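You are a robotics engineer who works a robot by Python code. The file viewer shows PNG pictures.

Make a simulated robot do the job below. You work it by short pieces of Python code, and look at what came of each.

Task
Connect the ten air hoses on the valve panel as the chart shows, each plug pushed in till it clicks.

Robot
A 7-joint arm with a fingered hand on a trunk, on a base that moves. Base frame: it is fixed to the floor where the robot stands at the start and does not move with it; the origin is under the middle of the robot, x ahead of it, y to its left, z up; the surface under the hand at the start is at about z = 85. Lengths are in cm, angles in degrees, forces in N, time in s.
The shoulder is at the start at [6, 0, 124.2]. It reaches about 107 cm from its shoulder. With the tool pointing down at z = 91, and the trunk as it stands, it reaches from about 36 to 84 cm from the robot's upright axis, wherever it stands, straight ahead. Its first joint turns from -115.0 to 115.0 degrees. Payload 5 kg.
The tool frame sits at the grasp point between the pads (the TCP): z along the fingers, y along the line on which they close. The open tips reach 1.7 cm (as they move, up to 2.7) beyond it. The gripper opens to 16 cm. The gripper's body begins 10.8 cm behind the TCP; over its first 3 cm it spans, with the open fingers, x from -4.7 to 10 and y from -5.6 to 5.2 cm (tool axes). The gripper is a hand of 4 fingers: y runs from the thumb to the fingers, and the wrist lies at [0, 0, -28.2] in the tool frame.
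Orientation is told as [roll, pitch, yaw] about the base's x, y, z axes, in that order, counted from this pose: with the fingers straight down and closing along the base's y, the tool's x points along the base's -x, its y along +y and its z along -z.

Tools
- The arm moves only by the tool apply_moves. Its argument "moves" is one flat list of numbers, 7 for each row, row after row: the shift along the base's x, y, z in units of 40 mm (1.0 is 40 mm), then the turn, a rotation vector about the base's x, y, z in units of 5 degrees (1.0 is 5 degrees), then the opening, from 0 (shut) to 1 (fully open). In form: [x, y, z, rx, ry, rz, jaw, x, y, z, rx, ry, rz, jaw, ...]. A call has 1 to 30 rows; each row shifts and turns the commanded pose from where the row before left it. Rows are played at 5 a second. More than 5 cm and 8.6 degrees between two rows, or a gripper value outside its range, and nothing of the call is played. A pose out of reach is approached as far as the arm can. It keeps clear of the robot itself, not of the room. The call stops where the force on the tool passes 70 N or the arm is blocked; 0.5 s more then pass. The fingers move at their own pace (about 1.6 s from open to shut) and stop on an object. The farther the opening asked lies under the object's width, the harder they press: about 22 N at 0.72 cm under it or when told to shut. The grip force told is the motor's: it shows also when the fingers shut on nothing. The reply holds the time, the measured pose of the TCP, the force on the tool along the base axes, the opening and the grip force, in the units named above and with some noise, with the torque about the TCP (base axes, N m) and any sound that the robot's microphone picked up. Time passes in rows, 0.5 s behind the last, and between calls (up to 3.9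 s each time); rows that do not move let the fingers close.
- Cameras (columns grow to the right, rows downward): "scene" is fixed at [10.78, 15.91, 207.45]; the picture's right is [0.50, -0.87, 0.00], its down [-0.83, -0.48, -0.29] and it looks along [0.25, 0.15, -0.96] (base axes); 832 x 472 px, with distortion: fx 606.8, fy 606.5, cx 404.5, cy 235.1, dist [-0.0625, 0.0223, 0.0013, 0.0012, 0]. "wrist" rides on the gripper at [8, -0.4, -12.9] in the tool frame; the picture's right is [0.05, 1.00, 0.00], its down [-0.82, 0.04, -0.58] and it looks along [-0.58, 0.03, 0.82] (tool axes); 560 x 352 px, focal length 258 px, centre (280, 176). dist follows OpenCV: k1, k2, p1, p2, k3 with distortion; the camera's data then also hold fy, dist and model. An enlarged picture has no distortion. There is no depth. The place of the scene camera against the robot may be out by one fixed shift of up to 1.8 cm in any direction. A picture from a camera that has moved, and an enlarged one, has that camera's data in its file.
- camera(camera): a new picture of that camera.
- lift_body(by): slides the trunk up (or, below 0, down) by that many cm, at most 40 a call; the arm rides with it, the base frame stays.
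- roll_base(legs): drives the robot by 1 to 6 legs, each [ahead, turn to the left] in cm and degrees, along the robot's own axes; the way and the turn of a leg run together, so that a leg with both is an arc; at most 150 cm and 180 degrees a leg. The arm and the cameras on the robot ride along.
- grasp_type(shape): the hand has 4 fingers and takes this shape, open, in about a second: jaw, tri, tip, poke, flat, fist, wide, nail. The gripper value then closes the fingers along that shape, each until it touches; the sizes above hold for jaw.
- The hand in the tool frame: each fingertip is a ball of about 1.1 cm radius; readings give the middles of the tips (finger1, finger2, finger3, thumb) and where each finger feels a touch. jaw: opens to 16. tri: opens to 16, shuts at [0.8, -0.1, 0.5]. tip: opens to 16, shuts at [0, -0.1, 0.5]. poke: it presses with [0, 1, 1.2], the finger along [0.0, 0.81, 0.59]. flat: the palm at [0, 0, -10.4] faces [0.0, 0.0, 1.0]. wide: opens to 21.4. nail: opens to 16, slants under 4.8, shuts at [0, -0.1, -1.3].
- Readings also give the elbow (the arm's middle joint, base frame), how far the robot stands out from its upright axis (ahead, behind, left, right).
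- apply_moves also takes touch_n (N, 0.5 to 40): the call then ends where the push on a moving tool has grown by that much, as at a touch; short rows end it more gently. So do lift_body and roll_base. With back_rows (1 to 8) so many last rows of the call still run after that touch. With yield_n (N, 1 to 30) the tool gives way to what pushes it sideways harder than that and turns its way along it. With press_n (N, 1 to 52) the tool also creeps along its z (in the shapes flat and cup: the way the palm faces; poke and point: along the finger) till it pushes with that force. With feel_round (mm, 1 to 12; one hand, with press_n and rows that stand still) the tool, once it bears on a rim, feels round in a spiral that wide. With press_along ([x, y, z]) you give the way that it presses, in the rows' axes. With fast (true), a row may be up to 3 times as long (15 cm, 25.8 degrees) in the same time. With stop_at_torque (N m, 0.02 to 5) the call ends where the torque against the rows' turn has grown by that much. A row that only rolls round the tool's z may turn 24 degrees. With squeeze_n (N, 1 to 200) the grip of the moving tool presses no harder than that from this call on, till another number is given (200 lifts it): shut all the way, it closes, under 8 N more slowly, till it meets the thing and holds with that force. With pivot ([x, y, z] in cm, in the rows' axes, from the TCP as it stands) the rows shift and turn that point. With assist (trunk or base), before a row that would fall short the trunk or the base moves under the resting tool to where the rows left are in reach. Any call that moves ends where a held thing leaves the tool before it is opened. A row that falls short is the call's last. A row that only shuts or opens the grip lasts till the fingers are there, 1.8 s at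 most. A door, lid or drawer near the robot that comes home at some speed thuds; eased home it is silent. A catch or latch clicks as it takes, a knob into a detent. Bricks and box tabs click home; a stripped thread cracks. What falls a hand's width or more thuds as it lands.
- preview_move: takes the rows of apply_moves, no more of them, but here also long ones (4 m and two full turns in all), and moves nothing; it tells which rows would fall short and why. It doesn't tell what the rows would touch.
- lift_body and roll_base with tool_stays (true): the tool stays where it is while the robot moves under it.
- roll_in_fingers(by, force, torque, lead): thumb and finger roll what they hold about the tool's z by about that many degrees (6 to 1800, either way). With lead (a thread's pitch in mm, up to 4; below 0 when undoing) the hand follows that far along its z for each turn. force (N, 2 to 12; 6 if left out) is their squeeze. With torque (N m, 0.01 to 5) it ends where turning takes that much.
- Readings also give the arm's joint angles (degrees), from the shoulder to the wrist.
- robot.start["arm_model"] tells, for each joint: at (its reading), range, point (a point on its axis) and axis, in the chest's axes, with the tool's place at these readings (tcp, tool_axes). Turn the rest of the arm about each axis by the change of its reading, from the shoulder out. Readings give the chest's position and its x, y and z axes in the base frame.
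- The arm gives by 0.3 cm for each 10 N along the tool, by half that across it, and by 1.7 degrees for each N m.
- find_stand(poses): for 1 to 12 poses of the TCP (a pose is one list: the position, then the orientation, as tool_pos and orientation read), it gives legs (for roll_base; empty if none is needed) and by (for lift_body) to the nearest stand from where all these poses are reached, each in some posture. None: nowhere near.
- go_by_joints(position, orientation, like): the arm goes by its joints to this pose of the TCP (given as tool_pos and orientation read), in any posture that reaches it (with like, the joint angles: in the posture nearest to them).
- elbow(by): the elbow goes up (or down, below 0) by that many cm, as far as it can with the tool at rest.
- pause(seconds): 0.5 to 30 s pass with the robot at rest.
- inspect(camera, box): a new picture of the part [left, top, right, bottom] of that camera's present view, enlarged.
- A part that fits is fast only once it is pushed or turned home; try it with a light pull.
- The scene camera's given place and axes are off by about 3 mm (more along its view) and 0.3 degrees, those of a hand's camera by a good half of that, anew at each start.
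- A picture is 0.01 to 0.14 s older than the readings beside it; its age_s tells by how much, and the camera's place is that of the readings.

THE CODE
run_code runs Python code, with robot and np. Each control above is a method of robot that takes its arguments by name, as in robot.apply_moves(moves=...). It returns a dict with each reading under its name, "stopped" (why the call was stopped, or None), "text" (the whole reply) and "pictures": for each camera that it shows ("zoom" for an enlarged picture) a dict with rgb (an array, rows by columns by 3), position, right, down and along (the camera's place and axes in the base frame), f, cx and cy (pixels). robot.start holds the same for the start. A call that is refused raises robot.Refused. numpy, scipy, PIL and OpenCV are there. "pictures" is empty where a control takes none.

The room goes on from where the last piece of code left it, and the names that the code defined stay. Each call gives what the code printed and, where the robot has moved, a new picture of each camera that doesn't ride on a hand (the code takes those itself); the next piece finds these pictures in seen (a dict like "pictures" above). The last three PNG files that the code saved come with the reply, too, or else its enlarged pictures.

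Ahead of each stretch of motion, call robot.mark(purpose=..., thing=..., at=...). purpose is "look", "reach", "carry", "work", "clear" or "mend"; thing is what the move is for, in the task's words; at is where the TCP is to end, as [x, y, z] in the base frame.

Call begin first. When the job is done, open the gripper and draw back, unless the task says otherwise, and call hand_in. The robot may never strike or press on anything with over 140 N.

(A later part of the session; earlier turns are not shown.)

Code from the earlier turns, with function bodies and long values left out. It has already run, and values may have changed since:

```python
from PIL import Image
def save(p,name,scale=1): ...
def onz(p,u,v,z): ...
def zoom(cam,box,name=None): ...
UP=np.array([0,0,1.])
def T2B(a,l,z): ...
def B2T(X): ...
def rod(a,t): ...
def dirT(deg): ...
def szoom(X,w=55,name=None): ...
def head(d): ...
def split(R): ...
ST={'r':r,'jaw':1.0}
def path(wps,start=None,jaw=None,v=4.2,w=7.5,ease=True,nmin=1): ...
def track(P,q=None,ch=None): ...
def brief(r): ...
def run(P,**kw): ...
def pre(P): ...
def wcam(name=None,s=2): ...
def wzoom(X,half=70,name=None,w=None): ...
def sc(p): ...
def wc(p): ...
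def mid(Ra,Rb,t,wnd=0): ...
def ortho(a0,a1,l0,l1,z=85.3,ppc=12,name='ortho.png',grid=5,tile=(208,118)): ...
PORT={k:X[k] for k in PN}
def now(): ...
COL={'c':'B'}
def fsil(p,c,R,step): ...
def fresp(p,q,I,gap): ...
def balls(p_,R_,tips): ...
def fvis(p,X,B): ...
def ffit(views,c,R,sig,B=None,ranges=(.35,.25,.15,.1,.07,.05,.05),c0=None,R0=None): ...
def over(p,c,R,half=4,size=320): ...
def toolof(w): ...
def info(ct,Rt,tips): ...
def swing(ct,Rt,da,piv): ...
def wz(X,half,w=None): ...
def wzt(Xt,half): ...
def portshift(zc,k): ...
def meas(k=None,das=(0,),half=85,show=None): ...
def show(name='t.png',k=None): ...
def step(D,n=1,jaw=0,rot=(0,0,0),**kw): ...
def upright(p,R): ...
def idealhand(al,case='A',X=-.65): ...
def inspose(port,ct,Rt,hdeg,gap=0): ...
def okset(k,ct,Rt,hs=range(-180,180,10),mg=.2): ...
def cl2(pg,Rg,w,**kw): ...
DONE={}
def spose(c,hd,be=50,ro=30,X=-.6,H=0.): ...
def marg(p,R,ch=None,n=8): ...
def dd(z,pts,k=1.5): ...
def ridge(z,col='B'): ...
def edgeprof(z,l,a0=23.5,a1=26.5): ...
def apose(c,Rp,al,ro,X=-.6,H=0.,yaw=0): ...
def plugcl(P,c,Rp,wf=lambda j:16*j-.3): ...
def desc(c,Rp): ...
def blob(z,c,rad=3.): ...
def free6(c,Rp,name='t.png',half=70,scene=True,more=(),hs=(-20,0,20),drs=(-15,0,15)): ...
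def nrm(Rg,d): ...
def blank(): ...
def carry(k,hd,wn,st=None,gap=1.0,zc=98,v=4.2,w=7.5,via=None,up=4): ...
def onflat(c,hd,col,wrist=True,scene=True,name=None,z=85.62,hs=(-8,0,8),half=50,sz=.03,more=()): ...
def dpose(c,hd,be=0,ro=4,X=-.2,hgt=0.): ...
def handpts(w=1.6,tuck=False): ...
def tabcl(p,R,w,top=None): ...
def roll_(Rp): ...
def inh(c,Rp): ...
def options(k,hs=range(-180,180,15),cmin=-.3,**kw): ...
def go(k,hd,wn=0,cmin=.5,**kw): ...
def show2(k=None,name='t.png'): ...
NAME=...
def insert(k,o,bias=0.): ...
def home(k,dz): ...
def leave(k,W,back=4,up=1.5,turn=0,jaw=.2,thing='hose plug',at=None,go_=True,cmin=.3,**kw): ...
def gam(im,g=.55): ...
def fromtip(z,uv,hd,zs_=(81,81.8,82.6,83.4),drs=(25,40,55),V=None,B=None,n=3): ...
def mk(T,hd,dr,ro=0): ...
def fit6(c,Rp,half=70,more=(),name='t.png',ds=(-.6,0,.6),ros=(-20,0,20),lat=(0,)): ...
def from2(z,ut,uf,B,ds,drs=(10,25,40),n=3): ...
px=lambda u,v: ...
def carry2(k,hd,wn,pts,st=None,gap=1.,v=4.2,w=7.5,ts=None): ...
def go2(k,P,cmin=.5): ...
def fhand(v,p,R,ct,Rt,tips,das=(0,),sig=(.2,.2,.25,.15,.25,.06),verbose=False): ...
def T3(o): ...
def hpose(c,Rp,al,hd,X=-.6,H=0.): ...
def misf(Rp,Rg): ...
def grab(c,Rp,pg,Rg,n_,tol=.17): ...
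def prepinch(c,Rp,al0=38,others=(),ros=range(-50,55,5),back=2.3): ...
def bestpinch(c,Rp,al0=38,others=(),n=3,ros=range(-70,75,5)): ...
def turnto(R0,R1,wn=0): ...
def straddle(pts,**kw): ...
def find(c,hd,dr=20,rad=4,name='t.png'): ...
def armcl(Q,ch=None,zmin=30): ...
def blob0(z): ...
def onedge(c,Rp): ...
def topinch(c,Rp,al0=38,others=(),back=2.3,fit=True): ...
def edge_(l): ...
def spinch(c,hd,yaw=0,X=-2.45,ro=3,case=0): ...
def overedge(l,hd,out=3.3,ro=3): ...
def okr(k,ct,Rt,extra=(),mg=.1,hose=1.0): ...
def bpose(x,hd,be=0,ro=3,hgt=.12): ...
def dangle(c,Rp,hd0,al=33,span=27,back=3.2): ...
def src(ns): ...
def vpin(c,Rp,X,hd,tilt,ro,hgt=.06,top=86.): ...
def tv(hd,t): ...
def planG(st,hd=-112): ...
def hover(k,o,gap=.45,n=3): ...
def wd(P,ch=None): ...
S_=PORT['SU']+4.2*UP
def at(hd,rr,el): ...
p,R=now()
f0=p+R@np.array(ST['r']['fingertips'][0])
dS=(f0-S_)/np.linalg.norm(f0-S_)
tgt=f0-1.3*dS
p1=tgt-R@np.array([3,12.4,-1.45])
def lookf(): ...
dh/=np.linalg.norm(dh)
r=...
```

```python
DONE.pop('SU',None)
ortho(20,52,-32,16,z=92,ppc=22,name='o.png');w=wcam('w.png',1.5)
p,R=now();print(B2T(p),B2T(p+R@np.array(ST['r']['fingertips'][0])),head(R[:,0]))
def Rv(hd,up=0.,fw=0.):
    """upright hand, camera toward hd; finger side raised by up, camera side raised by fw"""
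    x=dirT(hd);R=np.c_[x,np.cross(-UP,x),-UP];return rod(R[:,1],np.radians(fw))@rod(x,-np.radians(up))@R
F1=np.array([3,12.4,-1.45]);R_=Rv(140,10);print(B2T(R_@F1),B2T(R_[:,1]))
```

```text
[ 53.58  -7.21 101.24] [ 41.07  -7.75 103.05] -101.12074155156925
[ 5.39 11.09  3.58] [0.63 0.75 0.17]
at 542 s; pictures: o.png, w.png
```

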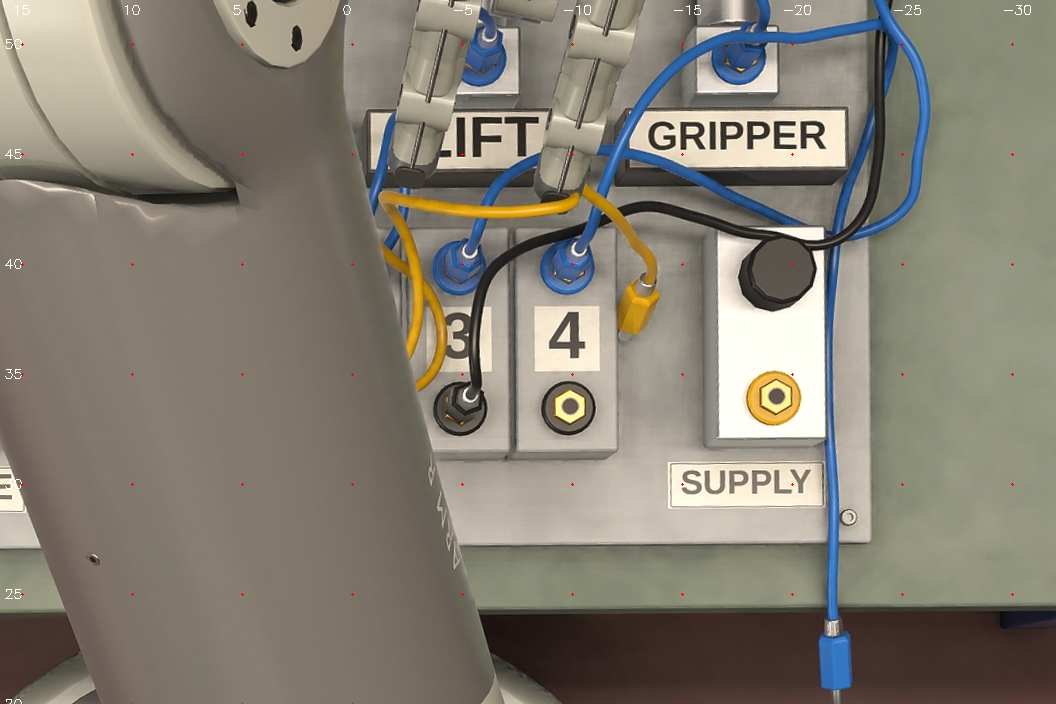

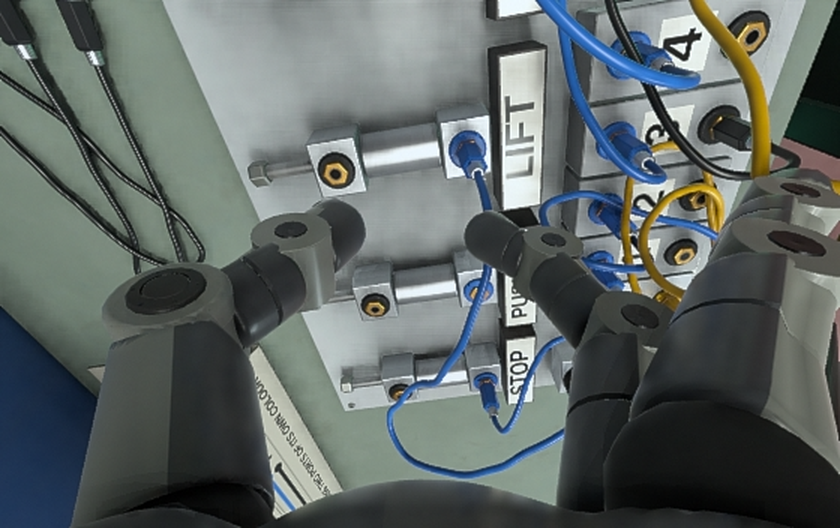

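```python
def fp(T,hd,up=0.,fw=0.): R_=Rv(hd,up,fw);return T2B(*T)-R_@F1,R_,.25
W=[fp((38.5,-11,108),-115,3),fp((32,-14.5,107),-155,5),fp((28.5,-18.5,101),-195,8),fp((28.5,-22,95.5),-218,10)]
P=path(W,jaw=.25,v=3,w=8);t=pre(P);print(len(P),t,[cl2(p,R,3.7)[0][:2] for p,R,j in P[::2]]);Q,e,m=track(P);print(e,m.round(),Q[-1].round())
if t.startswith('every'):
    robot.mark(purpose='mend',thing='free the yellow hose from the spare finger',at=W[-1][0].tolist());r=run(P,touch_n=8);w=wcam('w.png',1.5)
else: blank()
```

```text
19 every row is in reach [(4.7, 'LIb'), (7.8, 'LIb'), (9.1, 'GRb'), (8.6, 'GRb'), (11.1, 'GRb'), (11.1, '4b'), (10.5, '4b'), (9.7, 'b2'), (7.5, 'b5'), (5.3, 'T')]
0.019019244076648407 [73. 62. 74. 18. 94. 67. 29.] [ -4.  86. -69. 129.  70.  97. 143.]
t 560.8 T [ 23.42 -33.13  91.8 ] o [10.0, 0.4, -6.9] F [-0.4, -0.6, -0.7] M [0.01, -0.03, 0.0] w 3.97 g 0.1 q [ 10  63 -52 129  69  64 155] stop: None
   | joints allow a turn about the tool's z of: [20.0, -360.0]
   | heard: thud
at 561 s; pictures: scene, w.png
```

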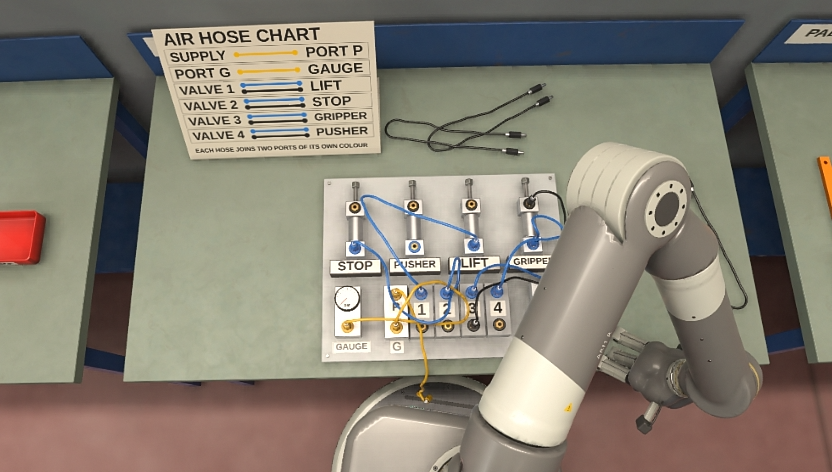

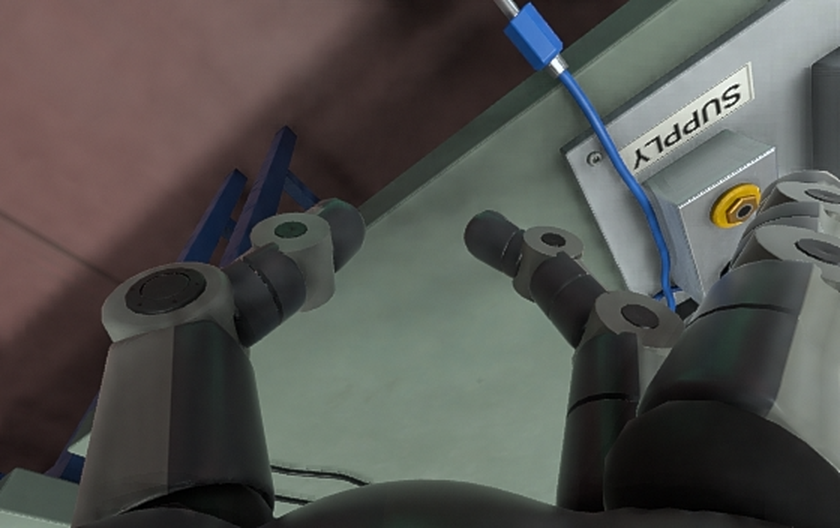

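```python
ortho(14,66,-14,26,z=90,ppc=18,name='o.png')
COL['c']='B';wv=wc(w);c0=onz(wv,534/1.5,37/1.5,85.2)
s=sc(zoom('scene',[385,365,465,411]));save(s,'s.png')
c,Rp=find(c0,178,20,3,name='t.png');print(onedge(c,Rp)[1])
```

```text
plug [ 22.51 -23.98  84.68] hd -171 droop 22 roll -25 q 0.95 s 4.6 2nd [ 22.51 -23.97  84.66]
-0.5399999999999987
at 567 s; pictures: o.png, s.png, t.png
```

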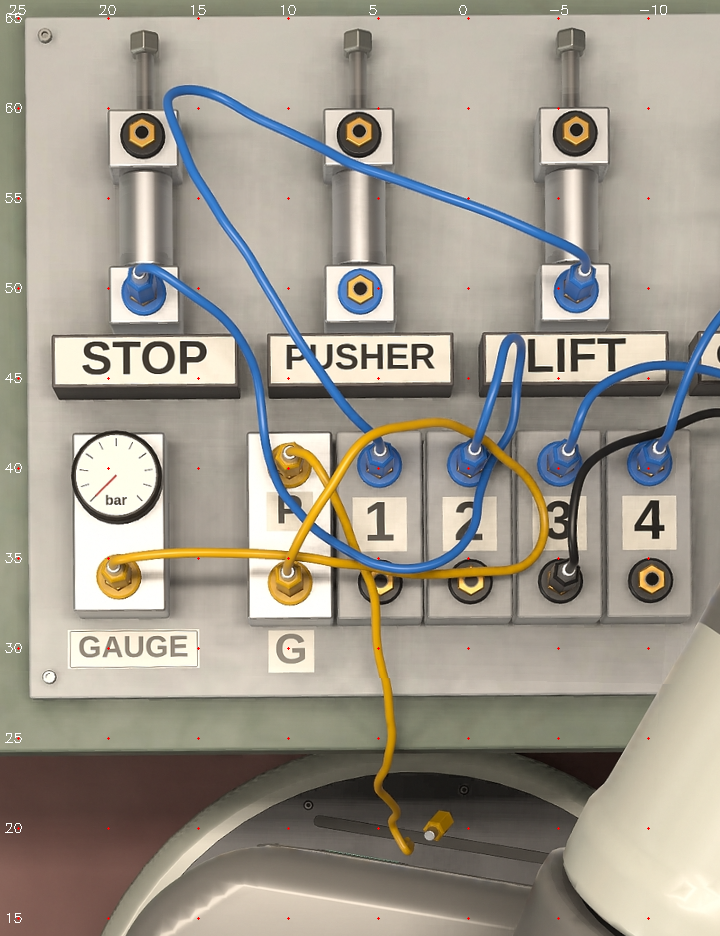

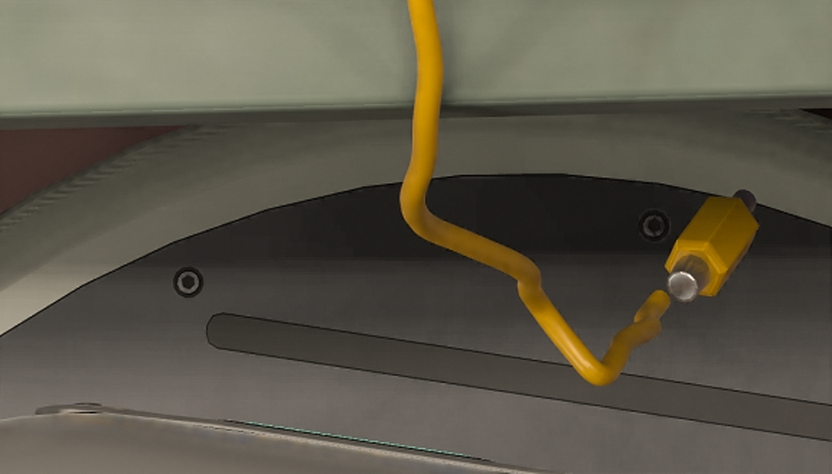

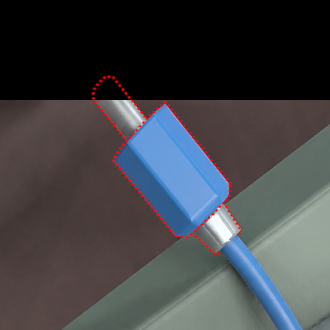

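```python
ims=[]
for i in range(3):
    s=sc(zoom('scene',[400,375,450,420]));ims.append(s['rgb']);print(s.get('age_s'))
save(np.concatenate(ims,1),'s.png',.8)
```

```text
0.081
0.081
0.081
at 568 s; pictures: s.png
```

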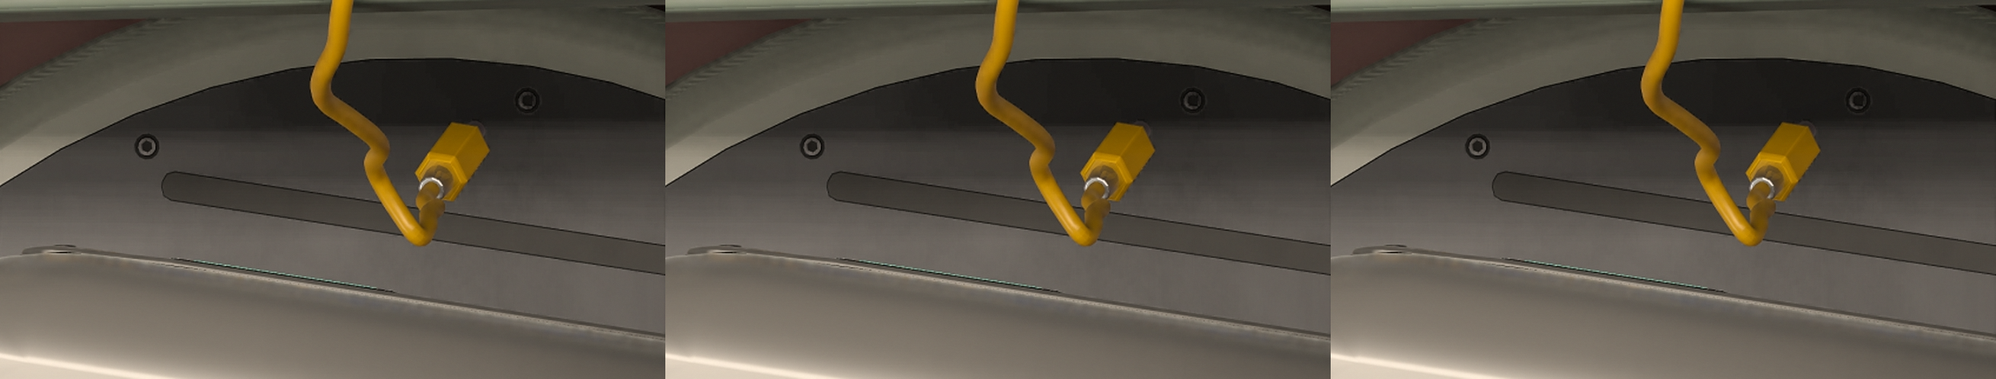

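```python
pg,Rg=bestpinch(c,Rp,36,n=4);p0,R0=now()
P=path([(p0+T2B(-.5,4,-.5),mid(R0,Rg,.5),.2),(pg+2.6*nrm(Rg,Rp[:,0]),Rg,.17)],v=2.2,w=8);print(pre(P),[cl2(p,R,3.)[0][:2] for p,R,j in P],okr('PUb',Rg.T@(c-pg),Rg.T@Rp));blank()
```

```text
cost 2.7 al 46 ro -5 X -0.45 H 0.00 yaw 14 cl 0.11 mis 0 sh 0.0 (2.2, 'b0', [0, -4, -1])
cost 2.8 al 46 ro 0 X -0.15 H 0.00 yaw 7 cl 0.11 mis 5 sh 0.0 (2.4, 'b0', [-3, 10, -5])
cost 2.8 al 46 ro -5 X -0.30 H 0.00 yaw 14 cl 0.23 mis 0 sh 0.0 (2.3, 'b0', [0, -4, -1])
cost 3.0 al 40 ro 0 X -0.30 H 0.12 yaw 14 cl 0.12 mis 5 sh 0.0 (2.1, 'b0', [0, -5, -2])
every row is in reach [(5.1, 'T'), (5.1, 'T'), (3.9, 'SU'), (3.1, 'SU'), (3.0, 'b2'), (3.5, 'b2'), (3.2, 'b0'), (2.8, 'b0'), (2.0, 'T'), (2.4, 'T'), (2.3, 'T')] 85..95
at 568 s; pictures: scene, t.png
```

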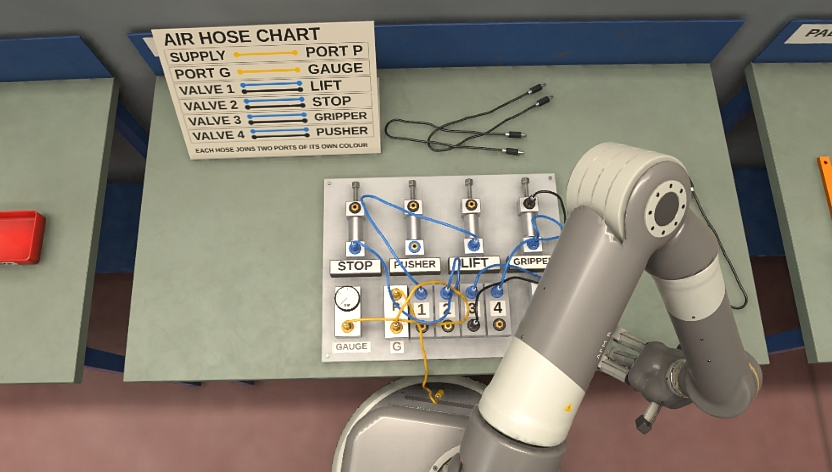

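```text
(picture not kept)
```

```python
pg,Rg=apose(c,Rp,40,0,-.3,.12,14);p0,R0=now()
robot.mark(purpose='reach',thing='blue hose plug',at=pg.tolist())
P=path([(p0+T2B(-.8,4,-.3),mid(R0,Rg,.5),.2),(pg+2.4*nrm(Rg,Rp[:,0]),Rg,.17)],v=2.2,w=8);t=pre(P);print(t,min(cl2(p,R,3.)[0] for p,R,j in P))
if t.startswith('every'):
    r=run(P);c,Rp=find(c,head(Rp[:,0]),20,3.5);print('edge',onedge(c,Rp)[1]);pg,Rg=bestpinch(c,Rp,33,n=4)
    for al in (34,40,46):
        p_,R_=apose(c,Rp,al,0,-.4,0,0);print(al,okr('PUb',R_.T@(c-p_),R_.T@Rp))
```

```text
every row is in reach (2.2, 'T', [0, -3, 0])
t 570.4 T [ 21.73 -24.03  87.58] o [-5.7, 28.3, 50.5] F [-0.2, 0.5, -0.2] M [0.0, -0.01, 0.01] w 2.82 g 0.1 q [-32  76 -47 135  71  34 152] stop: None
   | joints allow a turn about the tool's z of: [30.0, -360.0]
plug [ 22.37 -23.97  84.39] hd -171 droop 22 roll -9 q 0.99 s 4.4 2nd [ 22.37 -23.97  84.41]
edge -0.2799999999999985
cost 7.3 al 52 ro -10 X -0.30 H 0.12 yaw 14 cl 0.14 mis 11 sh 0.0 (2.4, 'b0', [-3, 9, -6])
cost 7.4 al 52 ro -10 X -0.15 H 0.00 yaw 14 cl 0.11 mis 11 sh 0.0 (2.5, 'b0', [-3, 9, -6])
cost 7.6 al 52 ro -10 X -0.45 H 0.12 yaw 14 cl 0.07 mis 11 sh 0.0 (2.3, 'b0', [-3, 9, -6])
cost 7.8 al 52 ro -10 X -0.15 H 0.00 yaw 14 cl 0.15 mis 11 sh 0.3 (2.5, 'b0', [-3, 9, -6])
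34 20..55 95..135
40 25..55 95..130
46 35..55 100..120
at 570 s; pictures: scene, t.png
```

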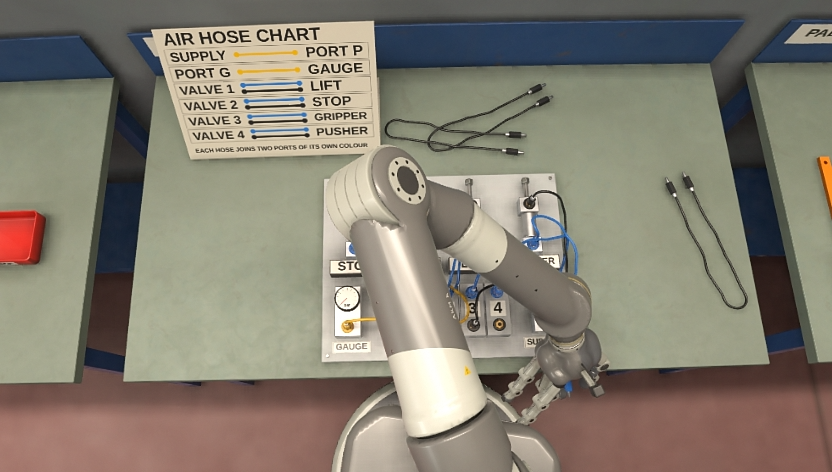

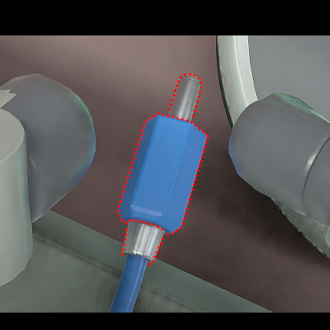

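```python
def wide(c,Rp,als=(36,41,46),ros=range(-25,50,5),yws=(-7,0,7,14,21),others=(),n=3,mmax=17):
    B_=[]
    for al in als:
        o=[]
        for ro in ros:
            for X in (-.6,-.4,-.2,0):
                for yw in yws:
                    for H in (0,.12):
                        p_,R_=apose(c,Rp,al,ro,X,H,yw);ms=misf(Rp,R_)
                        if ms>mmax: continue
                        for sh in (0,.3,-.3):
                            t_=min(tabcl(p_+sh*R_[:,1],R_,2.2),tabcl(p_+sh*R_[:,1],R_,1.4))
                            if t_>.05: o.append((round((X+.6)*2+(yw/14)**2+H*4+abs(sh)*2+(ms/11)**2+(ro/60)**2,2),al,ro,X,H,yw,sh,round(ms),round(float(t_),2)))
        o.sort();print(o[:n]);B_+=o[:n]
    return B_
o=wide(c,Rp);blank()
```

```text
[(np.float64(5.68), 36, -5, -0.2, 0.12, 21, 0, 16, 0.05), (np.float64(6.08), 36, -5, 0, 0.12, 21, 0, 16, 0.14), (np.float64(6.2), 36, -5, 0, 0, 21, 0.3, 16, 0.12)]
[(np.float64(5.28), 41, -5, -0.4, 0.12, 21, 0, 16, 0.08), (np.float64(5.43), 41, -5, 0, 0.12, 14, 0.3, 16, 0.05), (np.float64(5.48), 41, -5, -0.6, 0.12, 21, 0.3, 16, 0.06)]
[(np.float64(3.15), 46, -5, -0.6, 0, 14, 0, 16, 0.07), (np.float64(3.3), 46, -10, -0.6, 0, 21, 0, 11, 0.14), (np.float64(3.55), 46, -5, -0.4, 0, 14, 0, 16, 0.15)]
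at 570 s; pictures: t.png
```

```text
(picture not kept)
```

```python
pg,Rg=apose(c,Rp,44,-6,-.42,.08,17);print(tabcl(pg,Rg,2.2),misf(Rp,Rg),pre(path([(pg,Rg,.15)])))
if tabcl(pg,Rg,2.2)>0: print(grab(c,Rp,pg,Rg,nrm(Rg,Rp[:,0])));print(okr('PUb',ST['ct'],ST['Rt']))
```

```text
0.17430301947382087 15.113890403971993 every row is in reach
t 571.7 T [ 23.05 -23.49  85.01] o [-13.1, 26.3, 48.0] F [-2.2, -0.3, 2.0] M [-0.01, -0.04, -0.04] w 2.29 g 0.0 q [-35  78 -42 135  88  27 149] stop: None
   | touch: [-, -, -, [-1.07, -2.75, 0.12]]
   | joints allow a turn about the tool's z of: [20.0, -360.0]
c [ 0.25 -0.13  0.72] alpha 44.0 side 15.9 pinch X -0.32 H 0.02 q 0.99 tilt 68.5 
w 1.05 g 9.6 ['touch: [-, [0.04, 0.69, 0.6], -, [-0.26, -0.88, 0.35]]']
c [ 0.21 -0.13  0.65] alpha 42.4 side 7.1 pinch X -0.25 H -0.07 q 0.98 tilt 68.0 
True
30..40 90..110
at 573 s; pictures: scene, t.png
```

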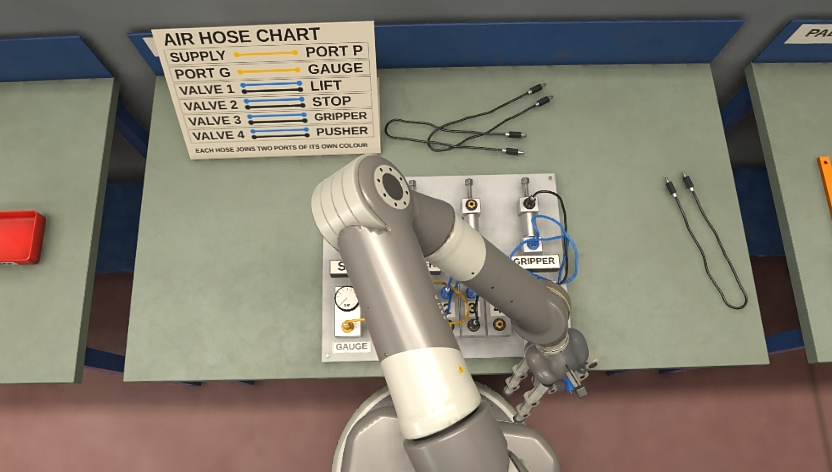

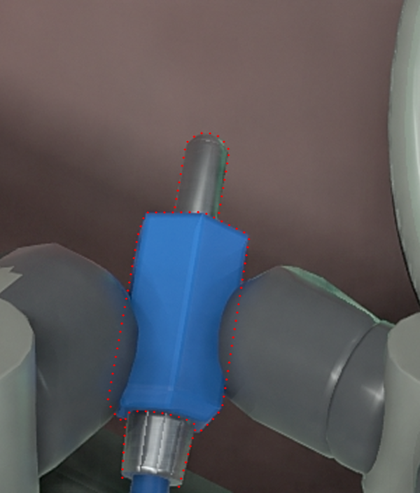

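```python
p,R=now();dq=(split(inspose('PUb',ST['ct'],ST['Rt'],40,1)[1])[1]-split(R)[1]+180)%360-180;wn=0 if dq>0 else 1;print(dq)
P=carry2('PUb',40,wn,[(24,-25.5,93),(33,-30,104),(47,-26,110),(55,-11,109),(53,2,102.5)],w=8.3,ts=[.03,.2,.5,.8,.95,1.]);Q,e,m=track(P);print(e,m.round())
cl=[cl2(p,R,1.4)[0][0] for p,R,j in P[2:]];t=pre(P);print(len(P),min(cl),t)
if t.startswith('every') and min(cl)>.3:
    robot.mark(purpose='carry',thing='blue hose plug to port '+NAME['PUb'],at=P[-1][0].tolist());r=run(P[:19]);w=wcam('w.png',1.4)
```

```text
-149.35918271349556
0.0019833877630664252 [69. 67. 74.  8. 78. 67. 25.]
31 2.0 every row is in reach
t 577.3 T [ 50.07 -21.11 109.93] o [36.0, -10.3, 177.1] F [0.2, 0.5, -0.4] M [-0.02, 0.0, -0.03] w 0.87 g 10.5 q [-36  52 -49  97 -15  77  79] stop: None
   | touch: [-, [0.11, 0.58, 0.57], -, [-0.02, -0.69, 0.45]]
   | joints allow a turn about the tool's z of: [160.0, -280.0]
at 577 s; pictures: scene, w.png
```

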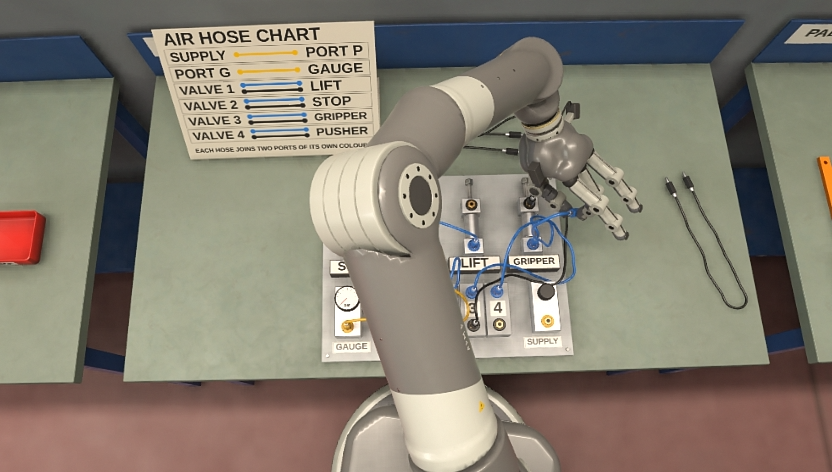

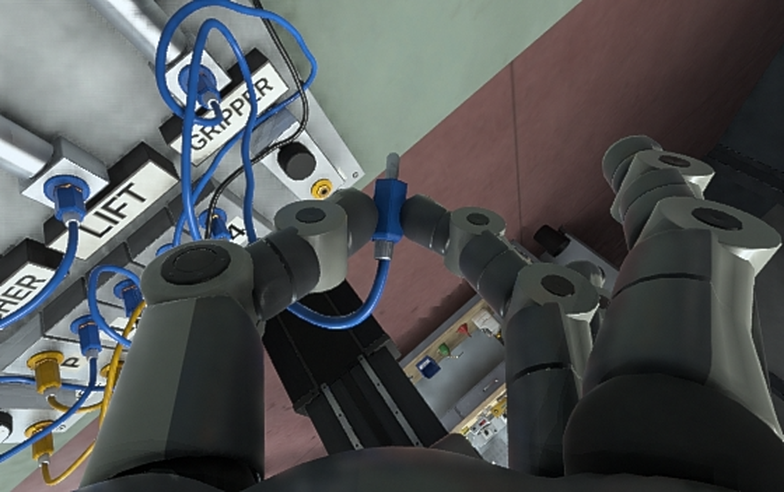

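```python
r=run(P[18:]);o=meas('PUb',das=(-15,0,15));show2('PUb');w=wcam('w.png',1.4)
```

```text
t 580.6 T [50.44  6.09 94.39] o [-9.5, -41.9, -94.4] F [-0.9, 1.1, 0.5] M [-0.02, 0.02, 0.0] w 0.87 g 10.0 q [-40  66 -18  81 -26  89  30] stop: None
   | touch: [-, [0.09, 0.66, 0.61], -, [-0.07, -0.75, 0.37]]
   | joints allow a turn about the tool's z of: [190.0, -220.0]
c [ 0.17 -0.13  0.69] alpha 45.3 side 3.3 pinch X -0.19 H 0.03 q 0.88 tilt 4.9  | tip-port [0.19 0.27 0.96] portshift [ 0.04 -0.04  0.03] 0.67
at 581 s; pictures: scene, t.png, w.png
```

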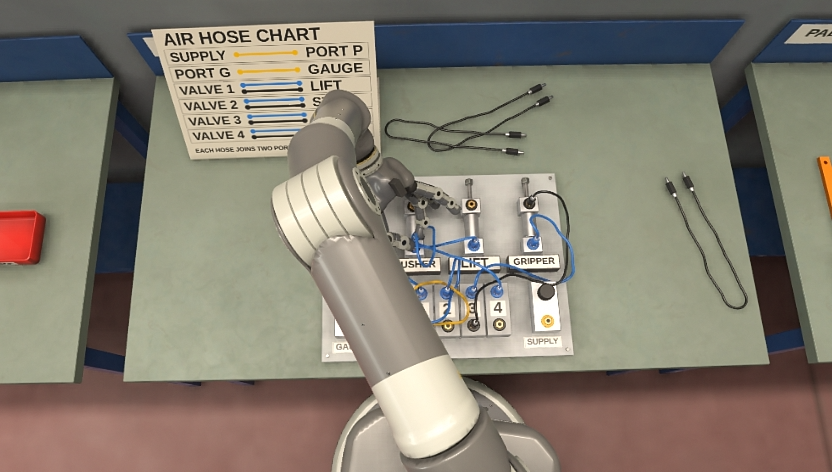

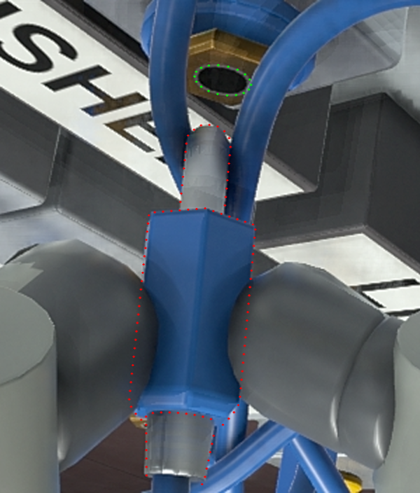

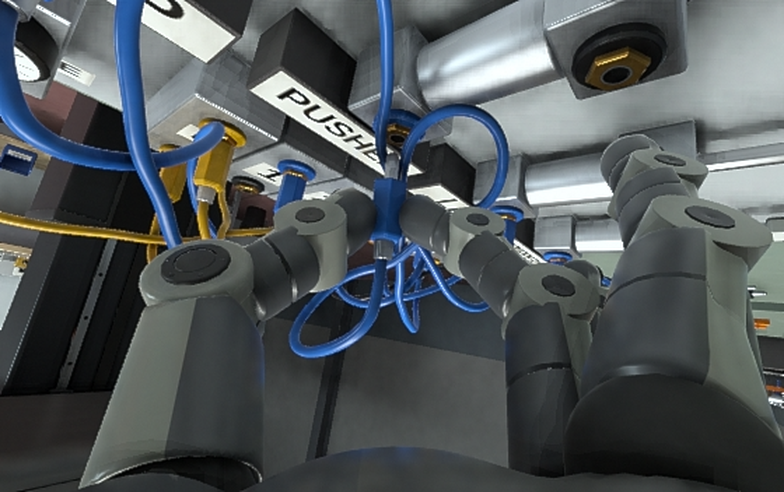

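```python
s=szoom(T2B(49,3,94),45);save(s,'s.png',1.3);z=zoom('wrist',[200,40,400,166]);save(gam(z['rgb'],.75),'z.png',1.8)
```

```text
at 581 s; pictures: s.png, z.png
```

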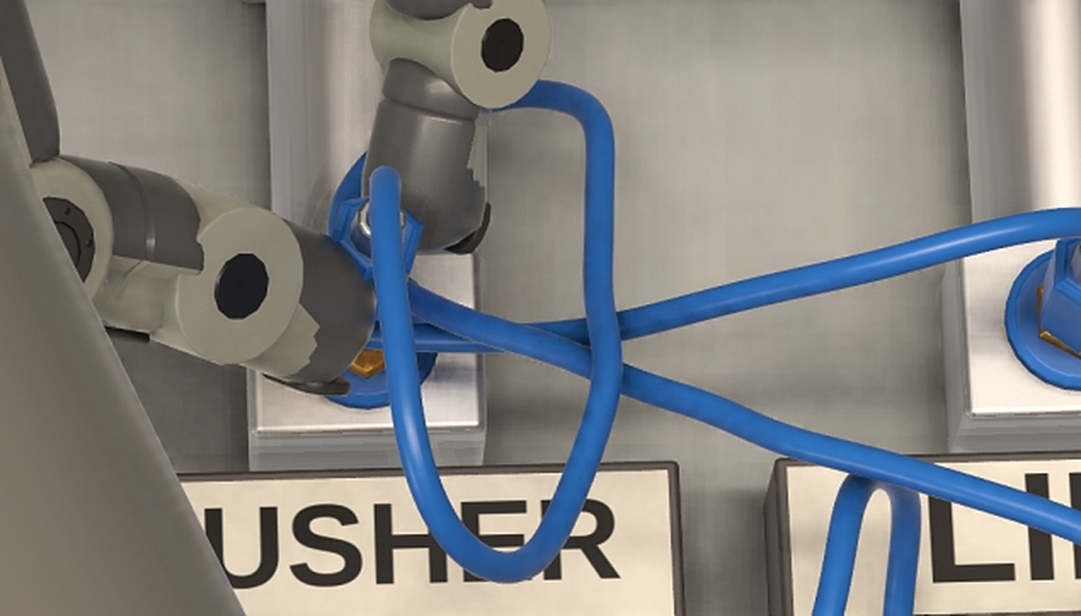

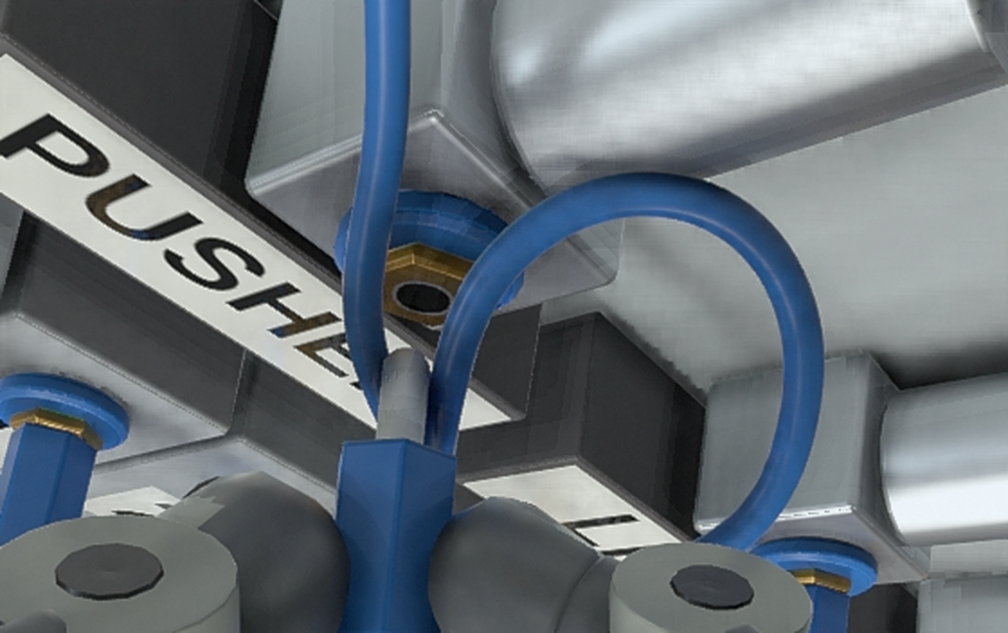

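```python
p,R=now();robot.mark(purpose='mend',thing='lift the blue plug clear of loose strands at the port',at=(p+T2B(-2,4,5)).tolist())
r=run(path([(p+T2B(.5,0,3.2),R,0),(p+T2B(-1.5,4,5),R,0)],jaw=0,v=2),touch_n=8)
s=szoom(T2B(49,5,94),55);save(s,'s.png',1.1);w=wcam('w.png',1.5)
```

```text
t 584.4 T [48.99 10.08 99.3 ] o [-9.3, -41.7, -94.6] F [-0.4, -0.3, 0.1] M [0.0, -0.01, 0.0] w 0.95 g 9.7 q [-43  60 -18  84 -27  93  30] stop: None
   | touch: [-, [0.12, 0.69, 0.65], -, [-0.17, -0.78, 0.42]]
   | joints allow a turn about the tool's z of: [210.0, -220.0]
at 584 s; pictures: scene, s.png, w.png
```

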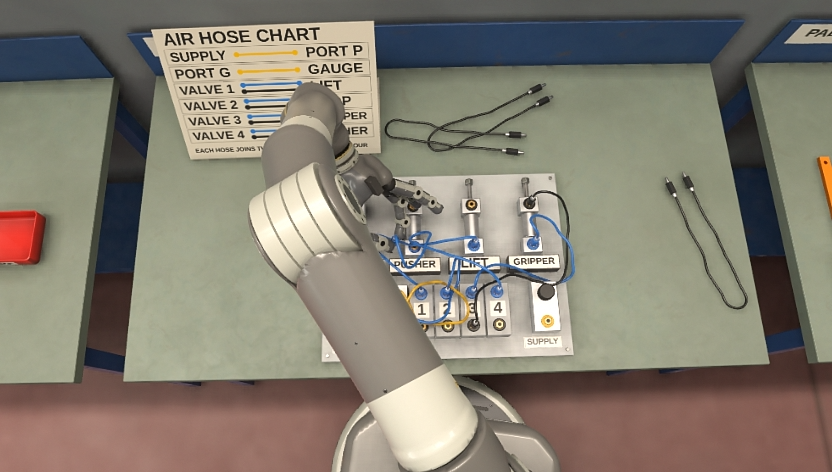

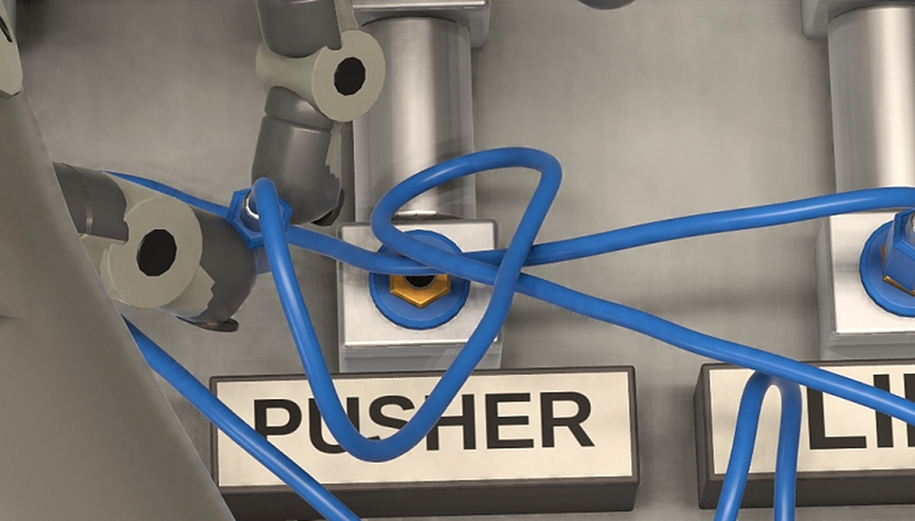

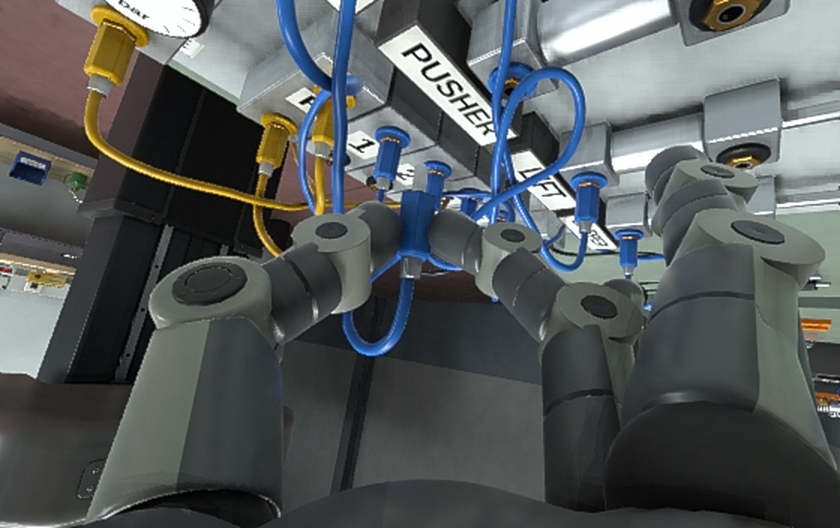

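```python
o=meas(das=(-6,0,6));pi,Ri=inspose('PUb',ST['ct'],ST['Rt'],40,0);pi=pi+ST['port']-PORT['PUb']
W=[(pi+T2B(-2.6,1.6,2.6),Ri,0),(pi+T2B(-2.2,.6,.45),Ri,0),(pi+T2B(0,0,.35),Ri,0),(pi+T2B(2.8,-.6,.3),Ri,0)]
robot.mark(purpose='mend',thing='sweep loose strands off the PUSHER blue port',at=W[-1][0].tolist())
P=path(W,jaw=0,v=1.8);print(pre(P),min(cl2(p,R,1.)[0] for p,R,j in P));r=run(P,touch_n=6)
s=szoom(T2B(49,5,94),55);save(s,'s.png',1.1);w=wcam('w.png',1.5)
```

```text
c [ 0.18 -0.14  0.71] alpha 45.7 side 3.6 pinch X -0.20 H 0.04 q 0.77 tilt 4.9 
every row is in reach (-1.6, 'chart', [0, 0, -28])
t 589.6 T [53.15  5.47 93.82] o [-5.5, -45.4, -101.1] F [0.4, 1.0, 0.4] M [0.04, 0.01, 0.0] w 0.95 g 10.7 q [-38  72 -20  71 -29  98  29] stop: None
   | touch: [-, [0.09, 0.78, 0.57], -, [-0.06, -0.83, 0.42]]
   | joints allow a turn about the tool's z of: [190.0, -220.0]
at 590 s; pictures: scene, s.png, w.png
```

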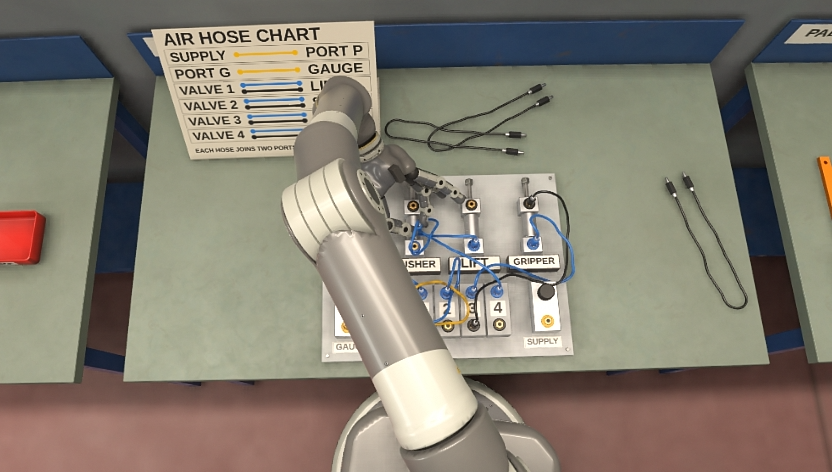

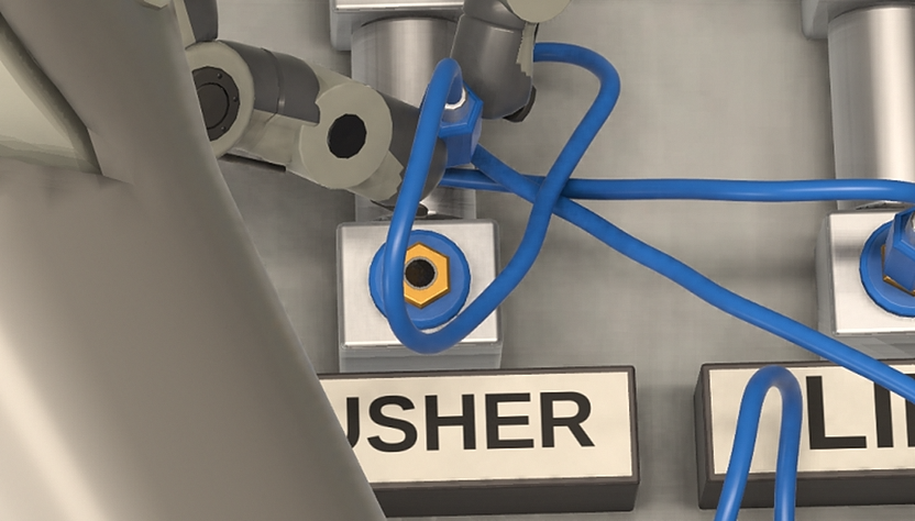

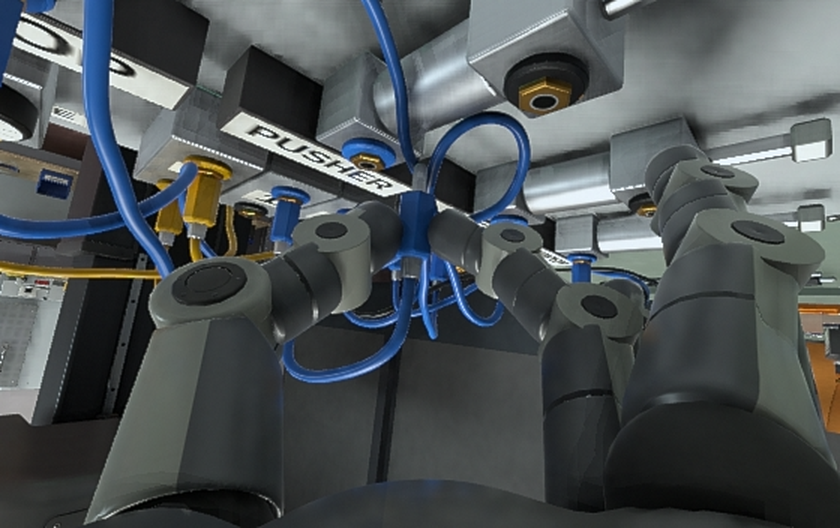

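```python
W=[(pi+T2B(2.7,-.5,2.3),Ri,0),(pi+T2B(.4,.3,2.6),Ri,0),(pi+T2B(-.3,.3,.6),Ri,0)]
robot.mark(purpose='carry',thing='blue hose plug to port '+NAME['PUb'],at=W[-1][0].tolist())
r=run(path(W,jaw=0,v=1.8),touch_n=6);o=meas('PUb',das=(-6,0,6));show2('PUb')
s=szoom(T2B(49,5,94),45);save(s,'s.png',1.)
```

```text
t 592.6 T [50.01  6.35 93.98] o [-5.3, -45.6, -101.6] F [-0.8, 0.8, 0.5] M [0.03, 0.01, 0.01] w 0.95 g 9.3 q [-41  69 -19  78 -26  93  33] stop: None
   | touch: [-, [0.1, 0.72, 0.59], -, [-0.1, -0.8, 0.42]]
   | joints allow a turn about the tool's z of: [190.0, -230.0]
c [ 0.19 -0.14  0.7 ] alpha 45.5 side 3.2 pinch X -0.21 H 0.03 q 0.89 tilt 0.6  | tip-port [-0.3   0.28  0.61] portshift [ 0.06 -0.05 -0.04] 0.96
at 593 s; pictures: scene, t.png, s.png
```

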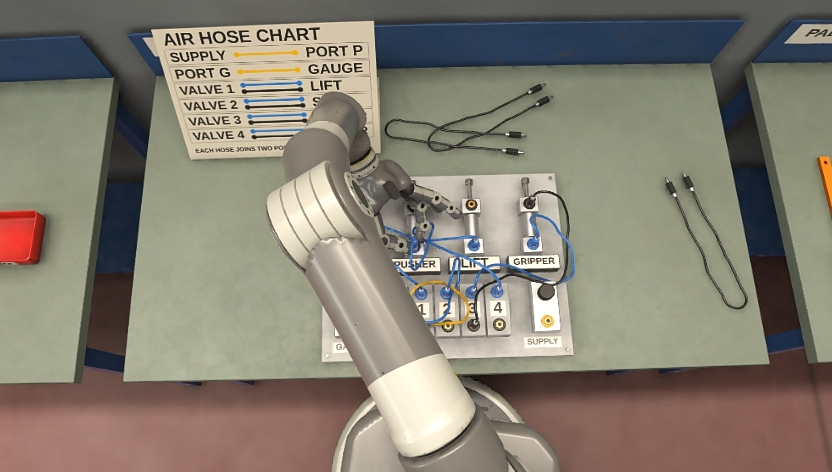

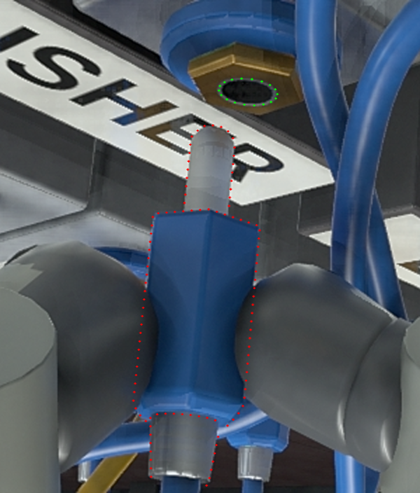

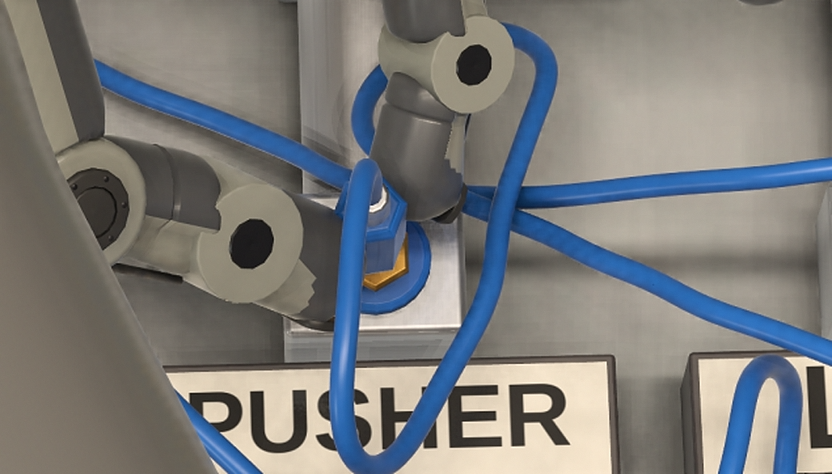

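```python
ok=insert('PUb',o,0.);print(ok)
```

```text
enter depth 0.47 F [0.6, 0.7, 5.4] None
push F [0.1, 0.3, 13.6] snap True None ['heard: snap']
pull F [0.8, 2.3, -8.0]
c [ 0.23 -0.1   0.66] alpha 45.5 side 3.0 pinch X -0.23 H -0.04 q 0.68 tilt 0.3  | tip-port [ 0.12 -0.04 -1.34] portshift [ 0.08 -0.05 -0.11] 0.32
True
at 596 s; pictures: scene, t.png
```

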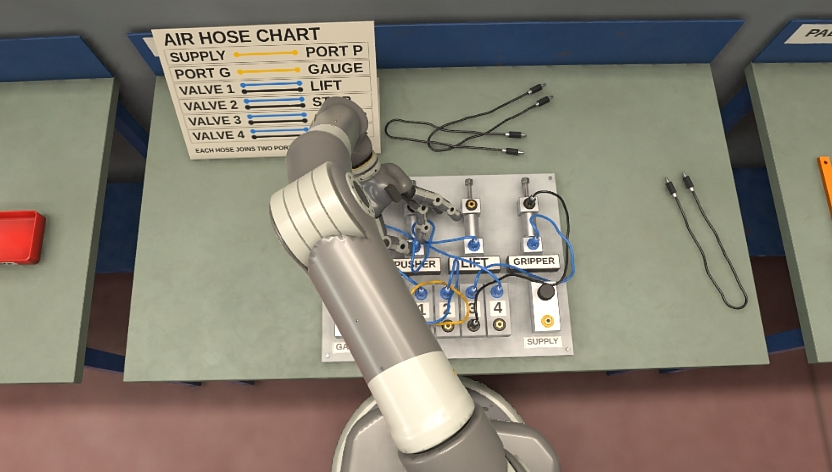

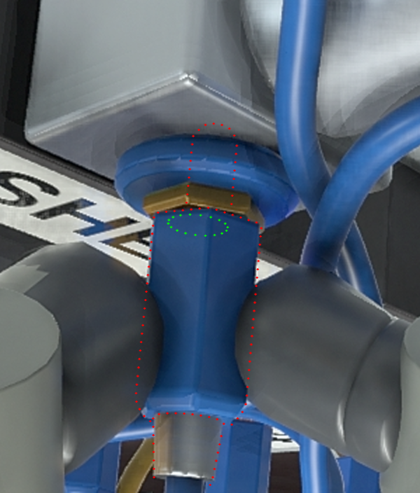

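```python
ortho(62,95,-36,14,z=85.3,ppc=24,name='o.png')
for al in (34,42,50):
    p_,R_=apose(c,Rp,al,0,-.4,0,0);ct_,Rt_=R_.T@(c-p_),R_.T@Rp
    for k,ex in (('4k',()),('2k',('4k',)),('1k',('4k','2k')),('SU',('4k',)),('PUk',()),('STk',('PUk',)),('LIk',('PUk',))): print(al,k,okr(k,ct_,Rt_,ex))
```

```text
34 4k -170..-90 -40..-30
34 2k -125..-90
34 1k -125..-90
34 SU -150..100
34 PUk -180..-165 -155..-140 -65..-55 -45..-30 0..0 60..150
34 STk -180..-140 -65..-55 -45..-45 115..175
34 LIk -155..-140 -65..-55 -45..-45 20..135
42 4k -170..-85 -35..-30
42 2k -120..-100 -90..-85
42 1k -120..-100 -90..-85
42 SU -150..60 90..90
42 PUk -175..-165 -155..-150 -65..-55 -45..-30 65..150
42 STk -180..-150 -65..-55 110..175
42 LIk -165..-165 -155..-150 -65..-55 15..40 65..125
50 4k -170..-85
50 2k -115..-105
50 1k -115..-105
50 SU -150..-10 20..55
50 PUk -170..-165 -65..-55 -45..-35 70..115 145..145
50 STk -180..-160 110..115 145..175
50 LIk 10..35 70..110
at 596 s; pictures: o.png
```

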